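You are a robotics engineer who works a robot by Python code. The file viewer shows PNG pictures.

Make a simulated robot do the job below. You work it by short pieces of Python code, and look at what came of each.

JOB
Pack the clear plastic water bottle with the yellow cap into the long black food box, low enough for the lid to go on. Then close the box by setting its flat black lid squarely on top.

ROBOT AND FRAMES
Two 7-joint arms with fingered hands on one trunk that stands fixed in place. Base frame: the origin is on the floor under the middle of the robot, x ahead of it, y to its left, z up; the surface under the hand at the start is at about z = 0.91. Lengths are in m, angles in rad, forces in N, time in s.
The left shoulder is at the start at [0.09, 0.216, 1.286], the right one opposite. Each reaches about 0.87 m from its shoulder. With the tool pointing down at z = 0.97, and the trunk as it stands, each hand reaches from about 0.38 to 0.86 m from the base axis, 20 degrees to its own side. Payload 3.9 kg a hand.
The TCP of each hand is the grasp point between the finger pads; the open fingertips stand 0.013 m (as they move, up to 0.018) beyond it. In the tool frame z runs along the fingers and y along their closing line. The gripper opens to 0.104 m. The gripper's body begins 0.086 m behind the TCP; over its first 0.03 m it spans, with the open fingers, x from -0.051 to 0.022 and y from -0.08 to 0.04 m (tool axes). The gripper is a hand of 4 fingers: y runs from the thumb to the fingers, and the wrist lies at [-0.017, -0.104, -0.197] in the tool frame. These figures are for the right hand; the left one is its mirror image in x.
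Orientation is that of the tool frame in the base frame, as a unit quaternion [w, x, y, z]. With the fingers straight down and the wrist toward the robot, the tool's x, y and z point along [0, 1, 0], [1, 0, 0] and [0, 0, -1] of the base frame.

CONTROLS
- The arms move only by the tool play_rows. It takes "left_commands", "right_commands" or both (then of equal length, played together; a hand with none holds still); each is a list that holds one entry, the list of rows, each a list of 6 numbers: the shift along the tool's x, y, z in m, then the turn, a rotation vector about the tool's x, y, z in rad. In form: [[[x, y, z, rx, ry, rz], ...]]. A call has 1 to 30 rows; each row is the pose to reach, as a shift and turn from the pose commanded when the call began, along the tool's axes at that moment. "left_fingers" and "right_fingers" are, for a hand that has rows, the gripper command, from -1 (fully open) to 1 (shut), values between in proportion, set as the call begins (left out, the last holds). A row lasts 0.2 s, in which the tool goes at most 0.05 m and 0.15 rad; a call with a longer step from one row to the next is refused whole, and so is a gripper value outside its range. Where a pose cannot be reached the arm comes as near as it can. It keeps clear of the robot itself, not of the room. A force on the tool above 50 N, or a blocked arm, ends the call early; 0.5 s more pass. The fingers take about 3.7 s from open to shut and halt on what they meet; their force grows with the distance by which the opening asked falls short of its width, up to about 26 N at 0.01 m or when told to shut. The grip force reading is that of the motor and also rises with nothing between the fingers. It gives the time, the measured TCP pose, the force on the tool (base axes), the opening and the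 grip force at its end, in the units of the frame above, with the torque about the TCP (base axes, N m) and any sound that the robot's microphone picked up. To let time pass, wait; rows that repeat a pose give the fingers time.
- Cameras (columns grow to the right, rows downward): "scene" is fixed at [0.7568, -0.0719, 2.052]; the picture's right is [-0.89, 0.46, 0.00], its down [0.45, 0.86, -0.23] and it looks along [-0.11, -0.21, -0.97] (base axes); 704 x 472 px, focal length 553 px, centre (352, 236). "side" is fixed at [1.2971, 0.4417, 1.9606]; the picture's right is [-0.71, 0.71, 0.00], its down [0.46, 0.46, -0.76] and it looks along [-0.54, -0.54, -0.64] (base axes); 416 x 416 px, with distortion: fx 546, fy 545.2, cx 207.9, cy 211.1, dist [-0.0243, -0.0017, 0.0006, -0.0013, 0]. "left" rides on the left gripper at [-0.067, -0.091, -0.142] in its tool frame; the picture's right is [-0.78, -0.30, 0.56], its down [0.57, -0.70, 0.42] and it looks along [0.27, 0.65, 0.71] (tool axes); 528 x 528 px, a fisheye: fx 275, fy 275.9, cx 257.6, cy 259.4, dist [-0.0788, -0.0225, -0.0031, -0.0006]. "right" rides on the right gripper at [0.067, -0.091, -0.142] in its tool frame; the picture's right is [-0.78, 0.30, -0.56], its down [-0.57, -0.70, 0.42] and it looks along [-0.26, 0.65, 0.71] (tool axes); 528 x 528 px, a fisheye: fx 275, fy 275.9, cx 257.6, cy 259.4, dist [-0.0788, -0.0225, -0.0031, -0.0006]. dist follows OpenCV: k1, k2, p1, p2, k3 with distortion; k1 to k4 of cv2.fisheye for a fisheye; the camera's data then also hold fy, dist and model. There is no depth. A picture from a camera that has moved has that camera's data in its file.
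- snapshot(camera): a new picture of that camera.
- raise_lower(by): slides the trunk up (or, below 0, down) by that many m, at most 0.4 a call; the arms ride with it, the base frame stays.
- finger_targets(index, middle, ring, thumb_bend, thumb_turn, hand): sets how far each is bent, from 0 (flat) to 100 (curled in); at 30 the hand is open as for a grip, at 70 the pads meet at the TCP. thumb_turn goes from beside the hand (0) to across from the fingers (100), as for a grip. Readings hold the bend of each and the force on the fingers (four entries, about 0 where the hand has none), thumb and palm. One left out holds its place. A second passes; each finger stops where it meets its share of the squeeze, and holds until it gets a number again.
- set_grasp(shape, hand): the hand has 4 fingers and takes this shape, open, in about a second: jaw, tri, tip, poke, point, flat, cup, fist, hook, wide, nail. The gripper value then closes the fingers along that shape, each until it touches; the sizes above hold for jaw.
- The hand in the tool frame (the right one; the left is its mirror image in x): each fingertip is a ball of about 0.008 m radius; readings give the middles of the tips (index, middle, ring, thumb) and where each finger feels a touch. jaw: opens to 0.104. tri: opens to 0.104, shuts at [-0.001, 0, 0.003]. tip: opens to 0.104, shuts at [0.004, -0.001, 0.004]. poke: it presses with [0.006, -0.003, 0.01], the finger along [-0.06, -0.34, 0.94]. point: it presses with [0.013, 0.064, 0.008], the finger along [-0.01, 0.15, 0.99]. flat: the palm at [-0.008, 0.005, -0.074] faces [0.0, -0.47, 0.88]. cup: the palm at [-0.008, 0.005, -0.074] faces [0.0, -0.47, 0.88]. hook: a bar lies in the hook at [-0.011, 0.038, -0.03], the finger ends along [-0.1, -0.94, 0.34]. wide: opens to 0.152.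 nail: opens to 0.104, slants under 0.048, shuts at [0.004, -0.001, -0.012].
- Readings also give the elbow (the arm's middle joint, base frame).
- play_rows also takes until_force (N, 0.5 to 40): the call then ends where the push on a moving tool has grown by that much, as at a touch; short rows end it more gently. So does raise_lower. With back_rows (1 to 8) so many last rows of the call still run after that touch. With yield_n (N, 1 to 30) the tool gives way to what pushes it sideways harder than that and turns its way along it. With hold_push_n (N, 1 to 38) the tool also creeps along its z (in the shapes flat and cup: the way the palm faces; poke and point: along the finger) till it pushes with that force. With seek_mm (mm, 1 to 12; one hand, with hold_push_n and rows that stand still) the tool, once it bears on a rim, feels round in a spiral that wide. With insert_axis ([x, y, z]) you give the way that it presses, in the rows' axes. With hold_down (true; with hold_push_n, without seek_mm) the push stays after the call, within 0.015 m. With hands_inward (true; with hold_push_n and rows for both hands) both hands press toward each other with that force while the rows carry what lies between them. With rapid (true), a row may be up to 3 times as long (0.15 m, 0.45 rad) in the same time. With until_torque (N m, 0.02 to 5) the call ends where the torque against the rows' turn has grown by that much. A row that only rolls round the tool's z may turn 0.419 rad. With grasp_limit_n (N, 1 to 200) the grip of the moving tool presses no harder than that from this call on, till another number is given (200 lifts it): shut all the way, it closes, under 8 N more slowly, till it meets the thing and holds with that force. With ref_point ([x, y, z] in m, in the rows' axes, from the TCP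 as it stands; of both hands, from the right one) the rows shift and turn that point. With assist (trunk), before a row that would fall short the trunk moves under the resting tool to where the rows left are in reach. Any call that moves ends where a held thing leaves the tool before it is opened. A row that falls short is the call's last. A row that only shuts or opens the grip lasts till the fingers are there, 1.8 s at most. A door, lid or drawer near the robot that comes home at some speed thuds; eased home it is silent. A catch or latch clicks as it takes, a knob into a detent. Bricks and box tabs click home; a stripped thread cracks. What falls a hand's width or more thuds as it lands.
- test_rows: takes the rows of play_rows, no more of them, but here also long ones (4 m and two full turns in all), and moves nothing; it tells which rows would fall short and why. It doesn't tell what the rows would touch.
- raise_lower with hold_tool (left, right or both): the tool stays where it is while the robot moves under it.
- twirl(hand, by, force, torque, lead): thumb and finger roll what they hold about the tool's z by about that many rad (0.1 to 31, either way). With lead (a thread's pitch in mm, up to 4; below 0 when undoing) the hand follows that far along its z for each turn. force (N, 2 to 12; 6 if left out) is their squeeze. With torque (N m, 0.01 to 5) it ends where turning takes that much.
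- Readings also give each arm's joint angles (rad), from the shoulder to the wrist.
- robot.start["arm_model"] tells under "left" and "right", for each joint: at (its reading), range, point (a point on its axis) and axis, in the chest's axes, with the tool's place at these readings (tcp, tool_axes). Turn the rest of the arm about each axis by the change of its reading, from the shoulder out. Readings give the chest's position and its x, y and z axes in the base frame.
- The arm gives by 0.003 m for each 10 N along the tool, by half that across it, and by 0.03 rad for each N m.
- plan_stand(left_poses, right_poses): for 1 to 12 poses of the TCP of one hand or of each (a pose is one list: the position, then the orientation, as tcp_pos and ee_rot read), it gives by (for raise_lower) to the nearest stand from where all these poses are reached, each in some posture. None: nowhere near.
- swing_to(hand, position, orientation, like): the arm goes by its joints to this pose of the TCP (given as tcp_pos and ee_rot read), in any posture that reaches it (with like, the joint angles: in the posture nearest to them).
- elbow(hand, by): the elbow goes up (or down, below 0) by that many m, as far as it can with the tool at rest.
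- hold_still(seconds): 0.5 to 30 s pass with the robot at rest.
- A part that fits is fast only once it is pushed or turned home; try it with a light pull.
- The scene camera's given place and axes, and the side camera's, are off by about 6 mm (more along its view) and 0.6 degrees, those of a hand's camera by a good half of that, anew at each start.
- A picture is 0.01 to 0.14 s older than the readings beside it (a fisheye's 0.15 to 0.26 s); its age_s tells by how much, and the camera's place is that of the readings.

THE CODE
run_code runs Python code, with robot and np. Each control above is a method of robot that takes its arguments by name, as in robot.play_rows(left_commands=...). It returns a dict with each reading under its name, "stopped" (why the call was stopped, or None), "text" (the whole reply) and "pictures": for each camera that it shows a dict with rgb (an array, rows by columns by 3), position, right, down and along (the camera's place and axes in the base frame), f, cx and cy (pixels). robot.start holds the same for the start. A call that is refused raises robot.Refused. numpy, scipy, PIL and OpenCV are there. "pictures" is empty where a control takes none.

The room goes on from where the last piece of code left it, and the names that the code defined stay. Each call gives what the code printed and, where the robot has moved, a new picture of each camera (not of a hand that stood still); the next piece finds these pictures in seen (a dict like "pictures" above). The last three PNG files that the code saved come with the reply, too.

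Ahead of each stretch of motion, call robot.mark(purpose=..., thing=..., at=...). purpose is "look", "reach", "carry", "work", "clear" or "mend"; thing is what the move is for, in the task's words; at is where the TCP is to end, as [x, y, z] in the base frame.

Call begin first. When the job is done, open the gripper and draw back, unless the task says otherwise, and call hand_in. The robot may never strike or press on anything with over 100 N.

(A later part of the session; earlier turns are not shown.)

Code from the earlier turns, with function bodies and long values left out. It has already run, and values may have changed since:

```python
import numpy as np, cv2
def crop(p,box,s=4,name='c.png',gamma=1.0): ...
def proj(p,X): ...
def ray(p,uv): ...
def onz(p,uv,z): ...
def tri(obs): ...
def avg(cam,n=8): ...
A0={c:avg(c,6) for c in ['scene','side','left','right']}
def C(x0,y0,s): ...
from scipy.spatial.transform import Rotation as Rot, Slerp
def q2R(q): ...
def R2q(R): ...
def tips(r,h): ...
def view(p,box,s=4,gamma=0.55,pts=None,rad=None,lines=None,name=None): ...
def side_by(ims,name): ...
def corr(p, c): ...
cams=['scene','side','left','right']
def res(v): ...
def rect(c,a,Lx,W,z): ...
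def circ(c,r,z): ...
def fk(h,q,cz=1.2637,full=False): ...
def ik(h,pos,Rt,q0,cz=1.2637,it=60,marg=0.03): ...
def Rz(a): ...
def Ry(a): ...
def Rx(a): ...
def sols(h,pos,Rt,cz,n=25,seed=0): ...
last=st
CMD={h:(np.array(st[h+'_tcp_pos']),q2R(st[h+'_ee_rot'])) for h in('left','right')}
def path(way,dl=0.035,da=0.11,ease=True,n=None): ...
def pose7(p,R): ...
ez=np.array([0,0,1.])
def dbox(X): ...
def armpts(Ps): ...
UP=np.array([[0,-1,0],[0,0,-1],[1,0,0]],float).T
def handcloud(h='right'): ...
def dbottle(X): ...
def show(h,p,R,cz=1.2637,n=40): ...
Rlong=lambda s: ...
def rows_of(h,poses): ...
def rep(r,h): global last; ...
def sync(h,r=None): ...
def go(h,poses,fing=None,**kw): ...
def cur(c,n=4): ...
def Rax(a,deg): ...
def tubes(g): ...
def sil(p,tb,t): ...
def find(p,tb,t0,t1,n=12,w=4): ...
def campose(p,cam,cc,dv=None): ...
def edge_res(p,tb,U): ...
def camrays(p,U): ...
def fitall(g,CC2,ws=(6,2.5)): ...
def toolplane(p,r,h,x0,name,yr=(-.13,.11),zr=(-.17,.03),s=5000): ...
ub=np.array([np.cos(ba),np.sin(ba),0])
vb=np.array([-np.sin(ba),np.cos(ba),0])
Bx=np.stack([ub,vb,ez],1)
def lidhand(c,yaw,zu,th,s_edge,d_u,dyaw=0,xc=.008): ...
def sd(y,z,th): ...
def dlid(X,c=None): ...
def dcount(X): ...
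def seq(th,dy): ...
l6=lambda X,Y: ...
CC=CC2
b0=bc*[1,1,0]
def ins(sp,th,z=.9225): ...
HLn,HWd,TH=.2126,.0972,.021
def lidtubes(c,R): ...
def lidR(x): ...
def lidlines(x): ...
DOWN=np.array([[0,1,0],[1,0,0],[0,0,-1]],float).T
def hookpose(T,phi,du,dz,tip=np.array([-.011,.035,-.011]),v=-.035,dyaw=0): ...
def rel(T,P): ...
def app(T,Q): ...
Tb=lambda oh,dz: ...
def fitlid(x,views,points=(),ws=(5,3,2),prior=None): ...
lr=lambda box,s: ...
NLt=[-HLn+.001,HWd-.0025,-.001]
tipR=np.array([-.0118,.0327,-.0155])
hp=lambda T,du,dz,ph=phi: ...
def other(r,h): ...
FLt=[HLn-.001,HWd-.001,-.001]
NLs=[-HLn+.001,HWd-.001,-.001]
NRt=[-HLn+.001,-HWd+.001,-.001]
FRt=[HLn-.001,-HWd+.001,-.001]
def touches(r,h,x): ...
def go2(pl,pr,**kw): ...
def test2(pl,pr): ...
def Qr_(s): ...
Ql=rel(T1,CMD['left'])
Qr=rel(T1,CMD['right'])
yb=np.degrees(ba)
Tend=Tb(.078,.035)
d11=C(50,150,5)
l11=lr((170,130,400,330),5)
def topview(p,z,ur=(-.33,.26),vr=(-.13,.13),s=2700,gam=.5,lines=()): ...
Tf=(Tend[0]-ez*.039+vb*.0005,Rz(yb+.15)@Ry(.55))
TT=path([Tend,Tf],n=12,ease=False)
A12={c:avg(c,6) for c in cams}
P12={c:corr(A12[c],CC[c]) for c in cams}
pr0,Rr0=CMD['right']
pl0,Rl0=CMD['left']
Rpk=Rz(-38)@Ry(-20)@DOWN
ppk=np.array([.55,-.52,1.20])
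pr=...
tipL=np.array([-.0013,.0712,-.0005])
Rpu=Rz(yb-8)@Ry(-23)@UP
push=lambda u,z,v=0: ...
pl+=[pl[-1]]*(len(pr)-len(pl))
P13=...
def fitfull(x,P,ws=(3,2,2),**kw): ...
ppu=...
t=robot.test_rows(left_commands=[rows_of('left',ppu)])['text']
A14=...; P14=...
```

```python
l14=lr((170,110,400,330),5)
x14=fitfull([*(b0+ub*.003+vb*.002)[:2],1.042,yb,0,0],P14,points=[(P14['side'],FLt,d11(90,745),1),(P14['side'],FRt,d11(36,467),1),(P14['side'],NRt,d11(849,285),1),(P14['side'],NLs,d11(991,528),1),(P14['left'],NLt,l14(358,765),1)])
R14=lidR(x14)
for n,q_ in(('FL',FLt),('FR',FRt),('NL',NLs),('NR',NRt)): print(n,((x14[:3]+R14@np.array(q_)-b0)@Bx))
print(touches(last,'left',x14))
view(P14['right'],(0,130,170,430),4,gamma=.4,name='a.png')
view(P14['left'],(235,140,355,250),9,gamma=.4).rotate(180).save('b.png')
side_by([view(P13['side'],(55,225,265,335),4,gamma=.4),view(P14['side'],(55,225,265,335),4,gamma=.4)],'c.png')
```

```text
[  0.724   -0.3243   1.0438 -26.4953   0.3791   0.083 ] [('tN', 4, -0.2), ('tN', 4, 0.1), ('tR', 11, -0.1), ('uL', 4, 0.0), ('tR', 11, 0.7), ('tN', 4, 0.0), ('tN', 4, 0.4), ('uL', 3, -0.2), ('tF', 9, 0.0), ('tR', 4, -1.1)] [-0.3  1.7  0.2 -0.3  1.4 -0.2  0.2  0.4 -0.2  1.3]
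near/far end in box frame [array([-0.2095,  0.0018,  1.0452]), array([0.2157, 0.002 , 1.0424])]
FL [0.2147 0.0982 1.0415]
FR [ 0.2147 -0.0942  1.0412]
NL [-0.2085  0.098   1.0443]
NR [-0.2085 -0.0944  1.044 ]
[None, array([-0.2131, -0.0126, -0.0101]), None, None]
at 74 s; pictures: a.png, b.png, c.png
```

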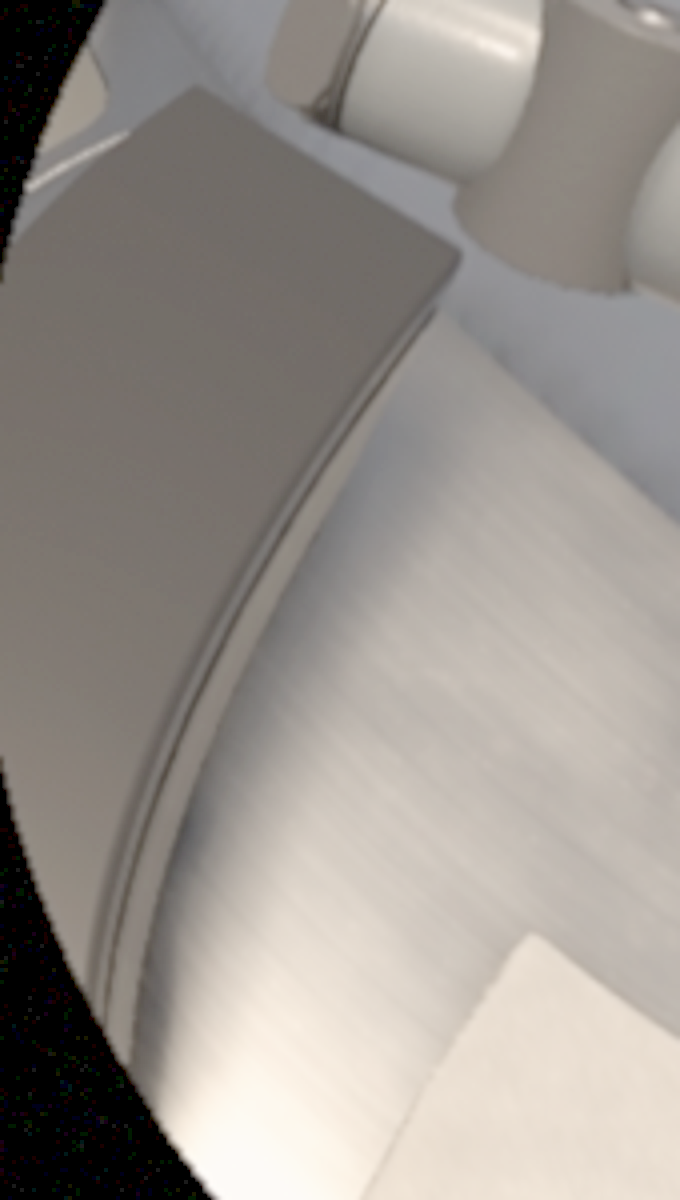

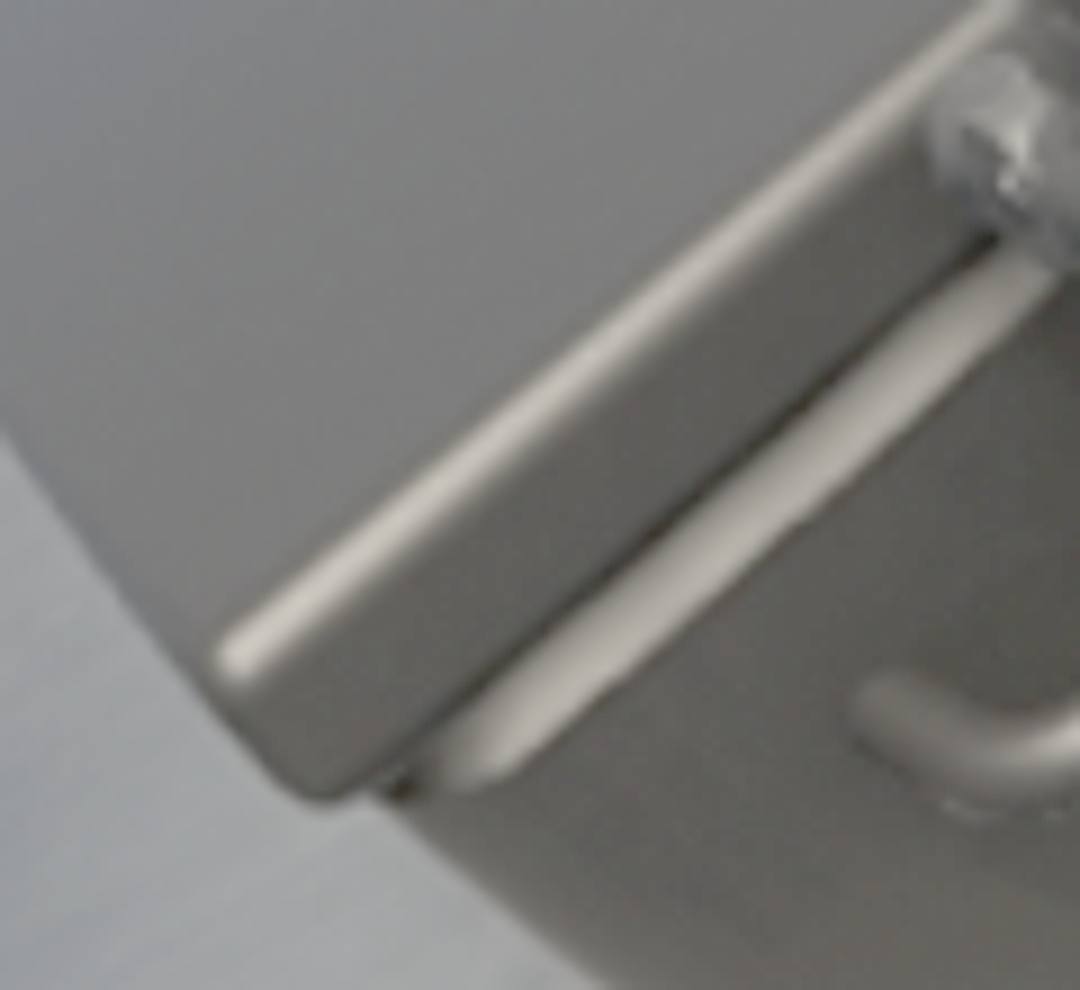

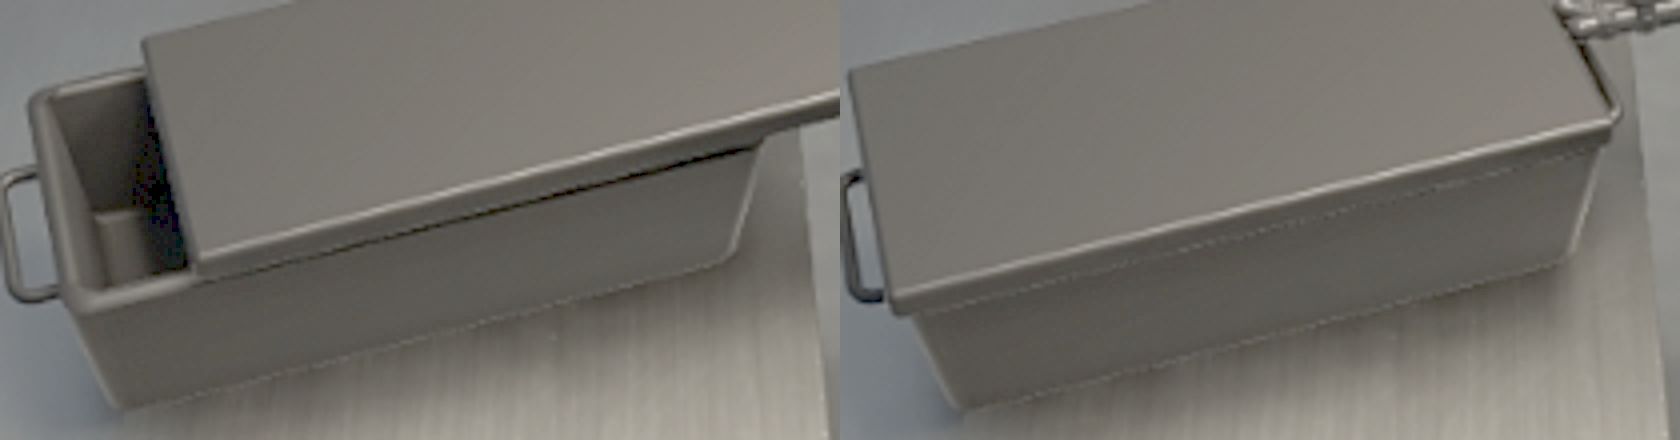

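```python
p0,R0=CMD['left']
pend=np.array([.42,-.06,1.21])
ppe=path([(p0,R0),(p0-ub*.03+ez*.003,R0),(p0-ub*.075+ez*.035+vb*.025,Rz(5)@R0),(pend,Rz(20)@R0)],dl=.025)
t=robot.test_rows(left_commands=[rows_of('left',ppe)])['text'];print(t)
if t.startswith('every row'):
    robot.mark(purpose='clear',thing='closed food box',at=[float(x) for x in pend])
    r=go('left',ppe,-1)
    A15={c:avg(c,6) for c in cams};P15={c:corr(A15[c],CC[c]) for c in cams}
    d=np.abs(A15['scene']['rgb'].astype(int)-A14['scene']['rgb']).clip(0,60)*4
    crop(d.astype(np.uint8),(170,30,500,320),3,'a.png')
    view(P15['side'],(30,100,360,360),4,name='b.png')
    side_by([view(A0['scene'],(180,120,460,300),3),view(A15['scene'],(180,120,460,300),3)],'c.png')
```

```text
every row is in reach
left fingertips at the last pose, as now bent (base frame): [[0.447, -0.052, 1.145], [0.446, -0.077, 1.143], [0.433, -0.1, 1.143], [0.41, -0.044, 1.165]]
stopped: None
time_s: 76.4
left_tcp_pos: [0.419, -0.0582, 1.2103]
left_ee_rot: [-0.511, 0.338, -0.435, 0.66]
left_ft_force: [0.2, 0.8, 0.0]
left_ft_torque: [0.02, -0.04, 0.01]
left_width: 0.103
left_grip_force: 0.1
left_shape: jaw
left_bend: [31.0, 30.0, 30.0, 29.0, 97.0]
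left_finger forces: [0.0, 0.0, 0.1, 0.1, 0.1, 0.0]
left_fingertips: [[-0.0116, 0.0567, 0.0029], [0.0105, 0.0602, 0.004], [0.0349, 0.0602, -0.0003], [0.0001, -0.0604, 0.0007]]
left_joint angles: [1.007, 0.471, -1.454, 2.435, -0.337, -1.878, -1.667]
left_elbow: [0.3318, 0.2831, 1.1313]
left joints allow a turn about the tool's z of: [0.175, -0.524]
trunk travel left (down, up): [-0.712, 0.228]
chest position: [-0.0008, 0.0006, 1.2596]
chest axes: [[1.0, 0.0, 0.0], [0.0, 1.0, 0.0001], [0.0, -0.0001, 1.0]]
err [-0.001   0.0018  0.0003] [-0.0022 -0.0022  0.0013]
at 76 s; pictures: scene, left, side, a.png, b.png, c.png
```

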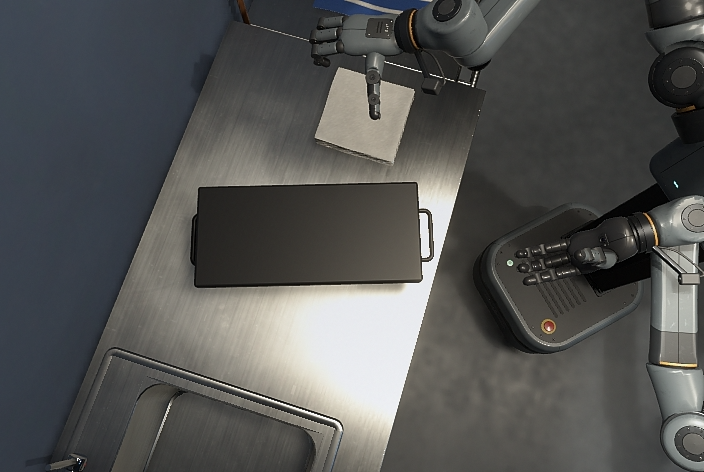

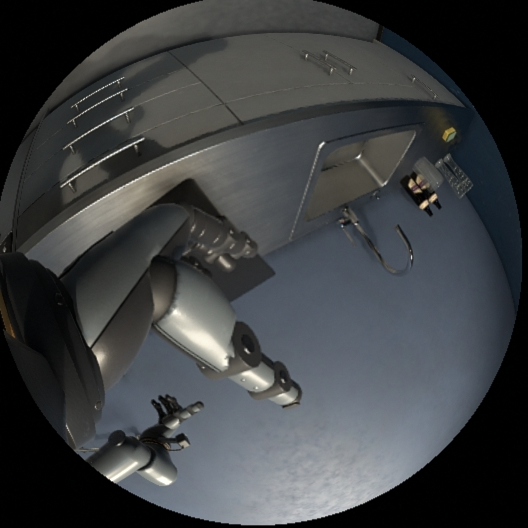

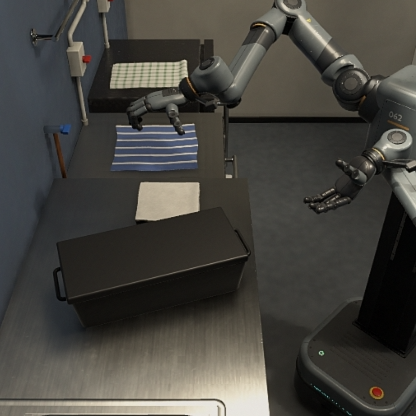

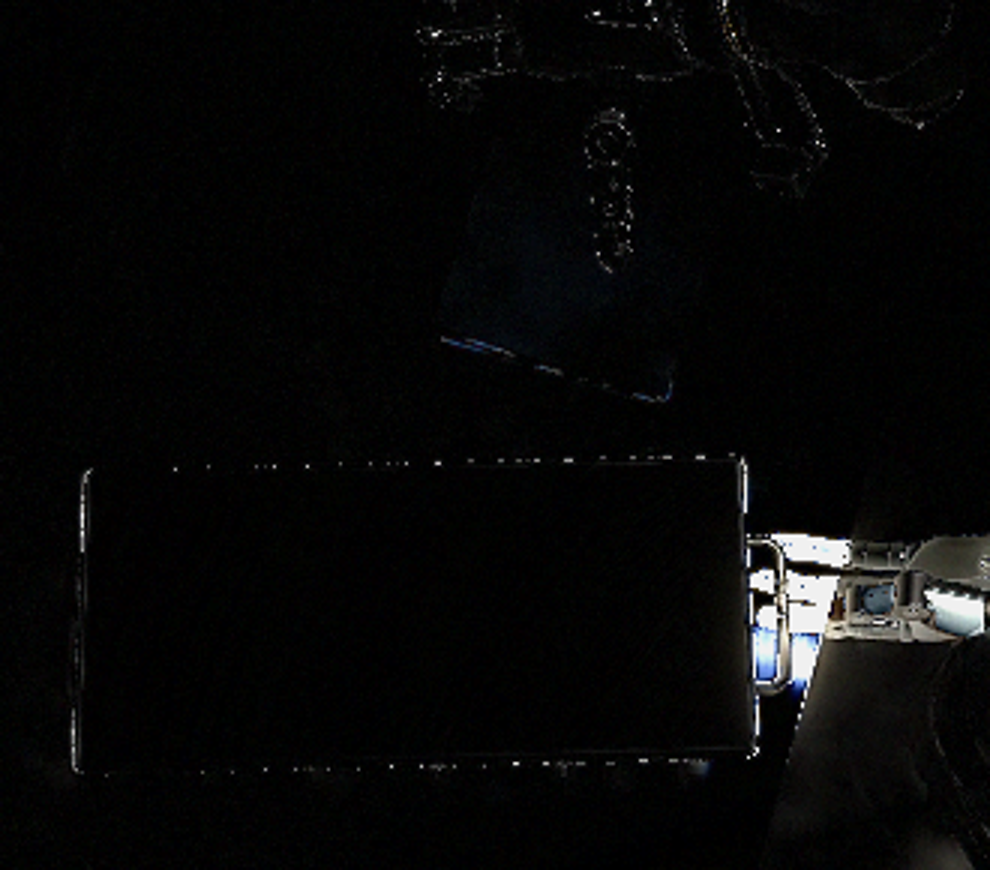

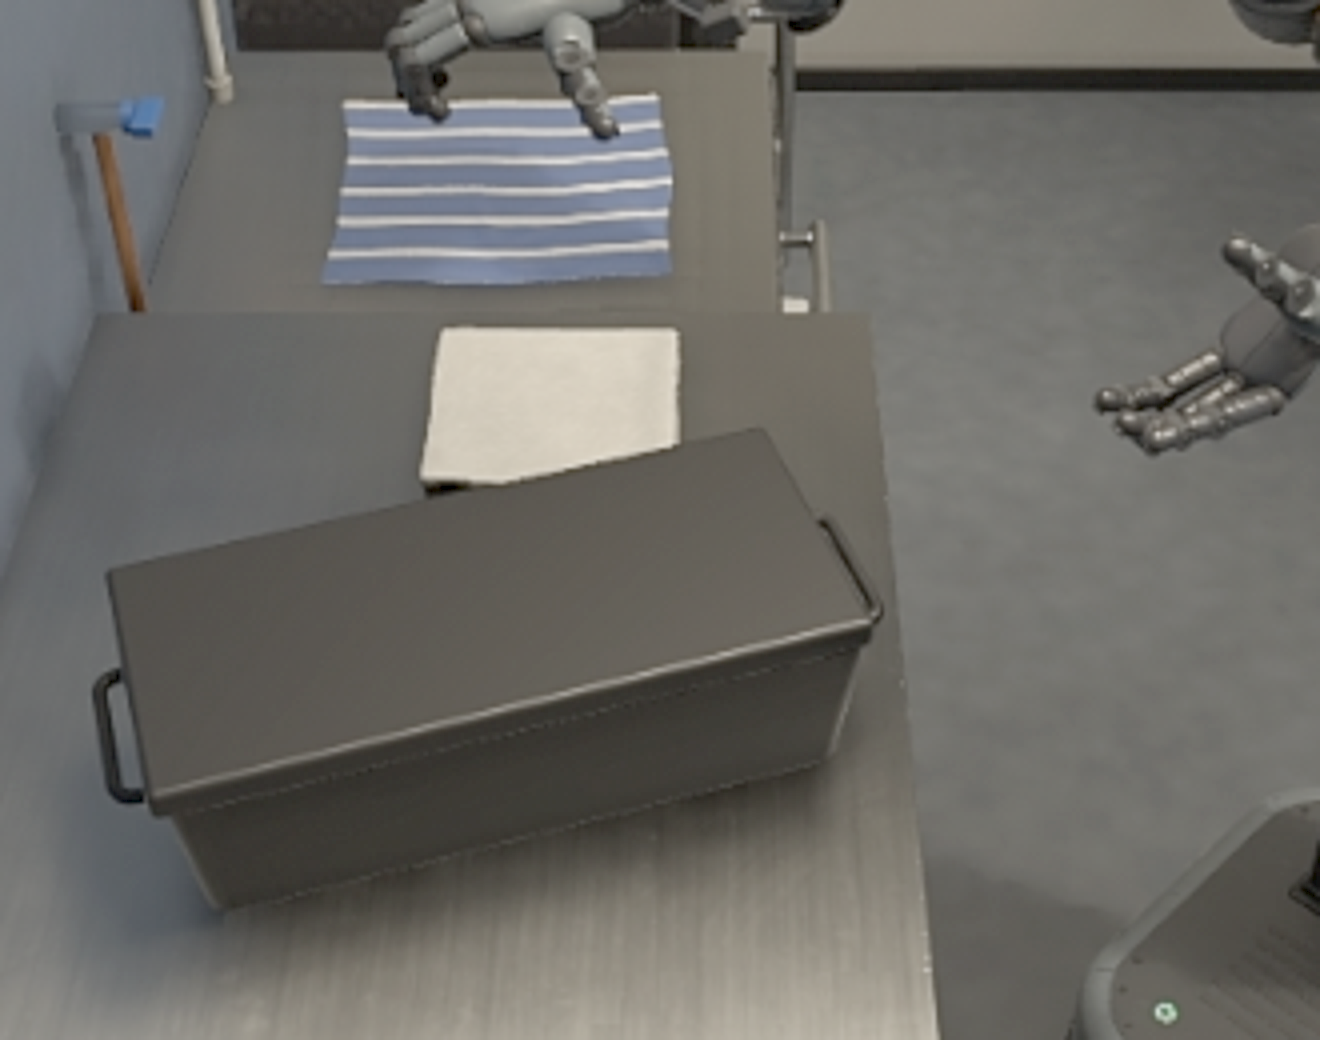

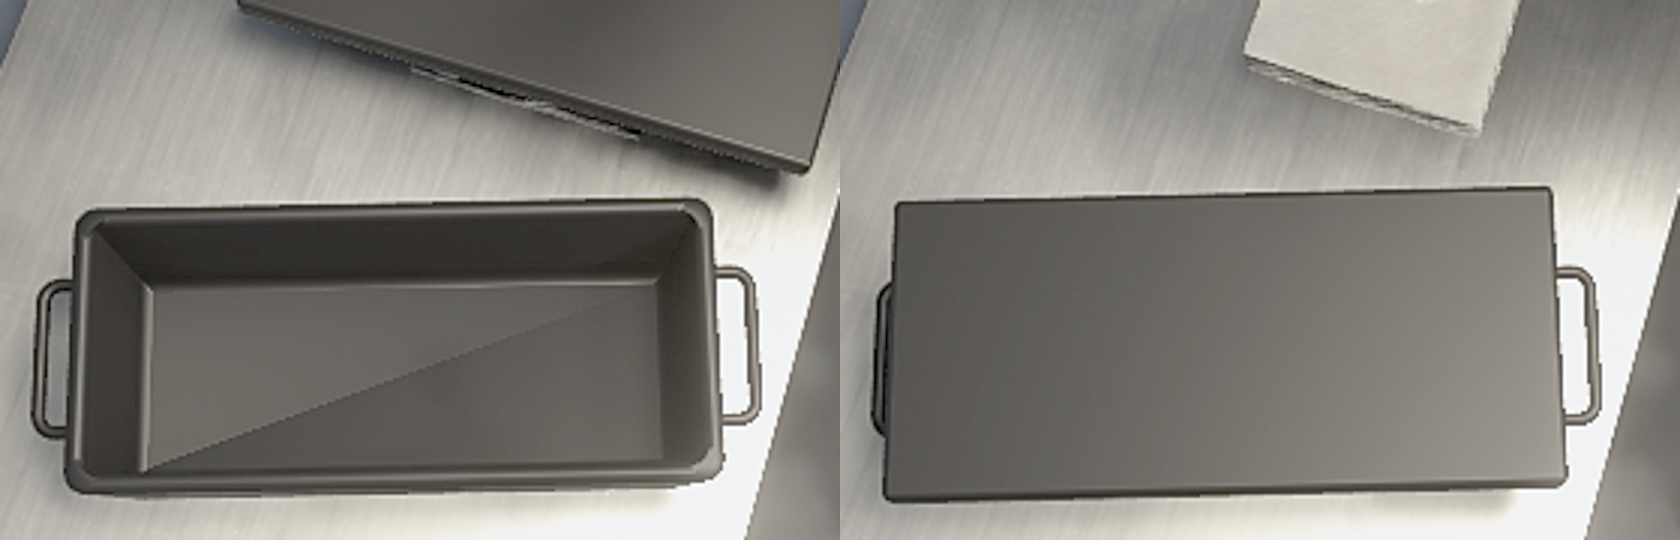

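Request:
hand_in()

```text
Handed in.
```

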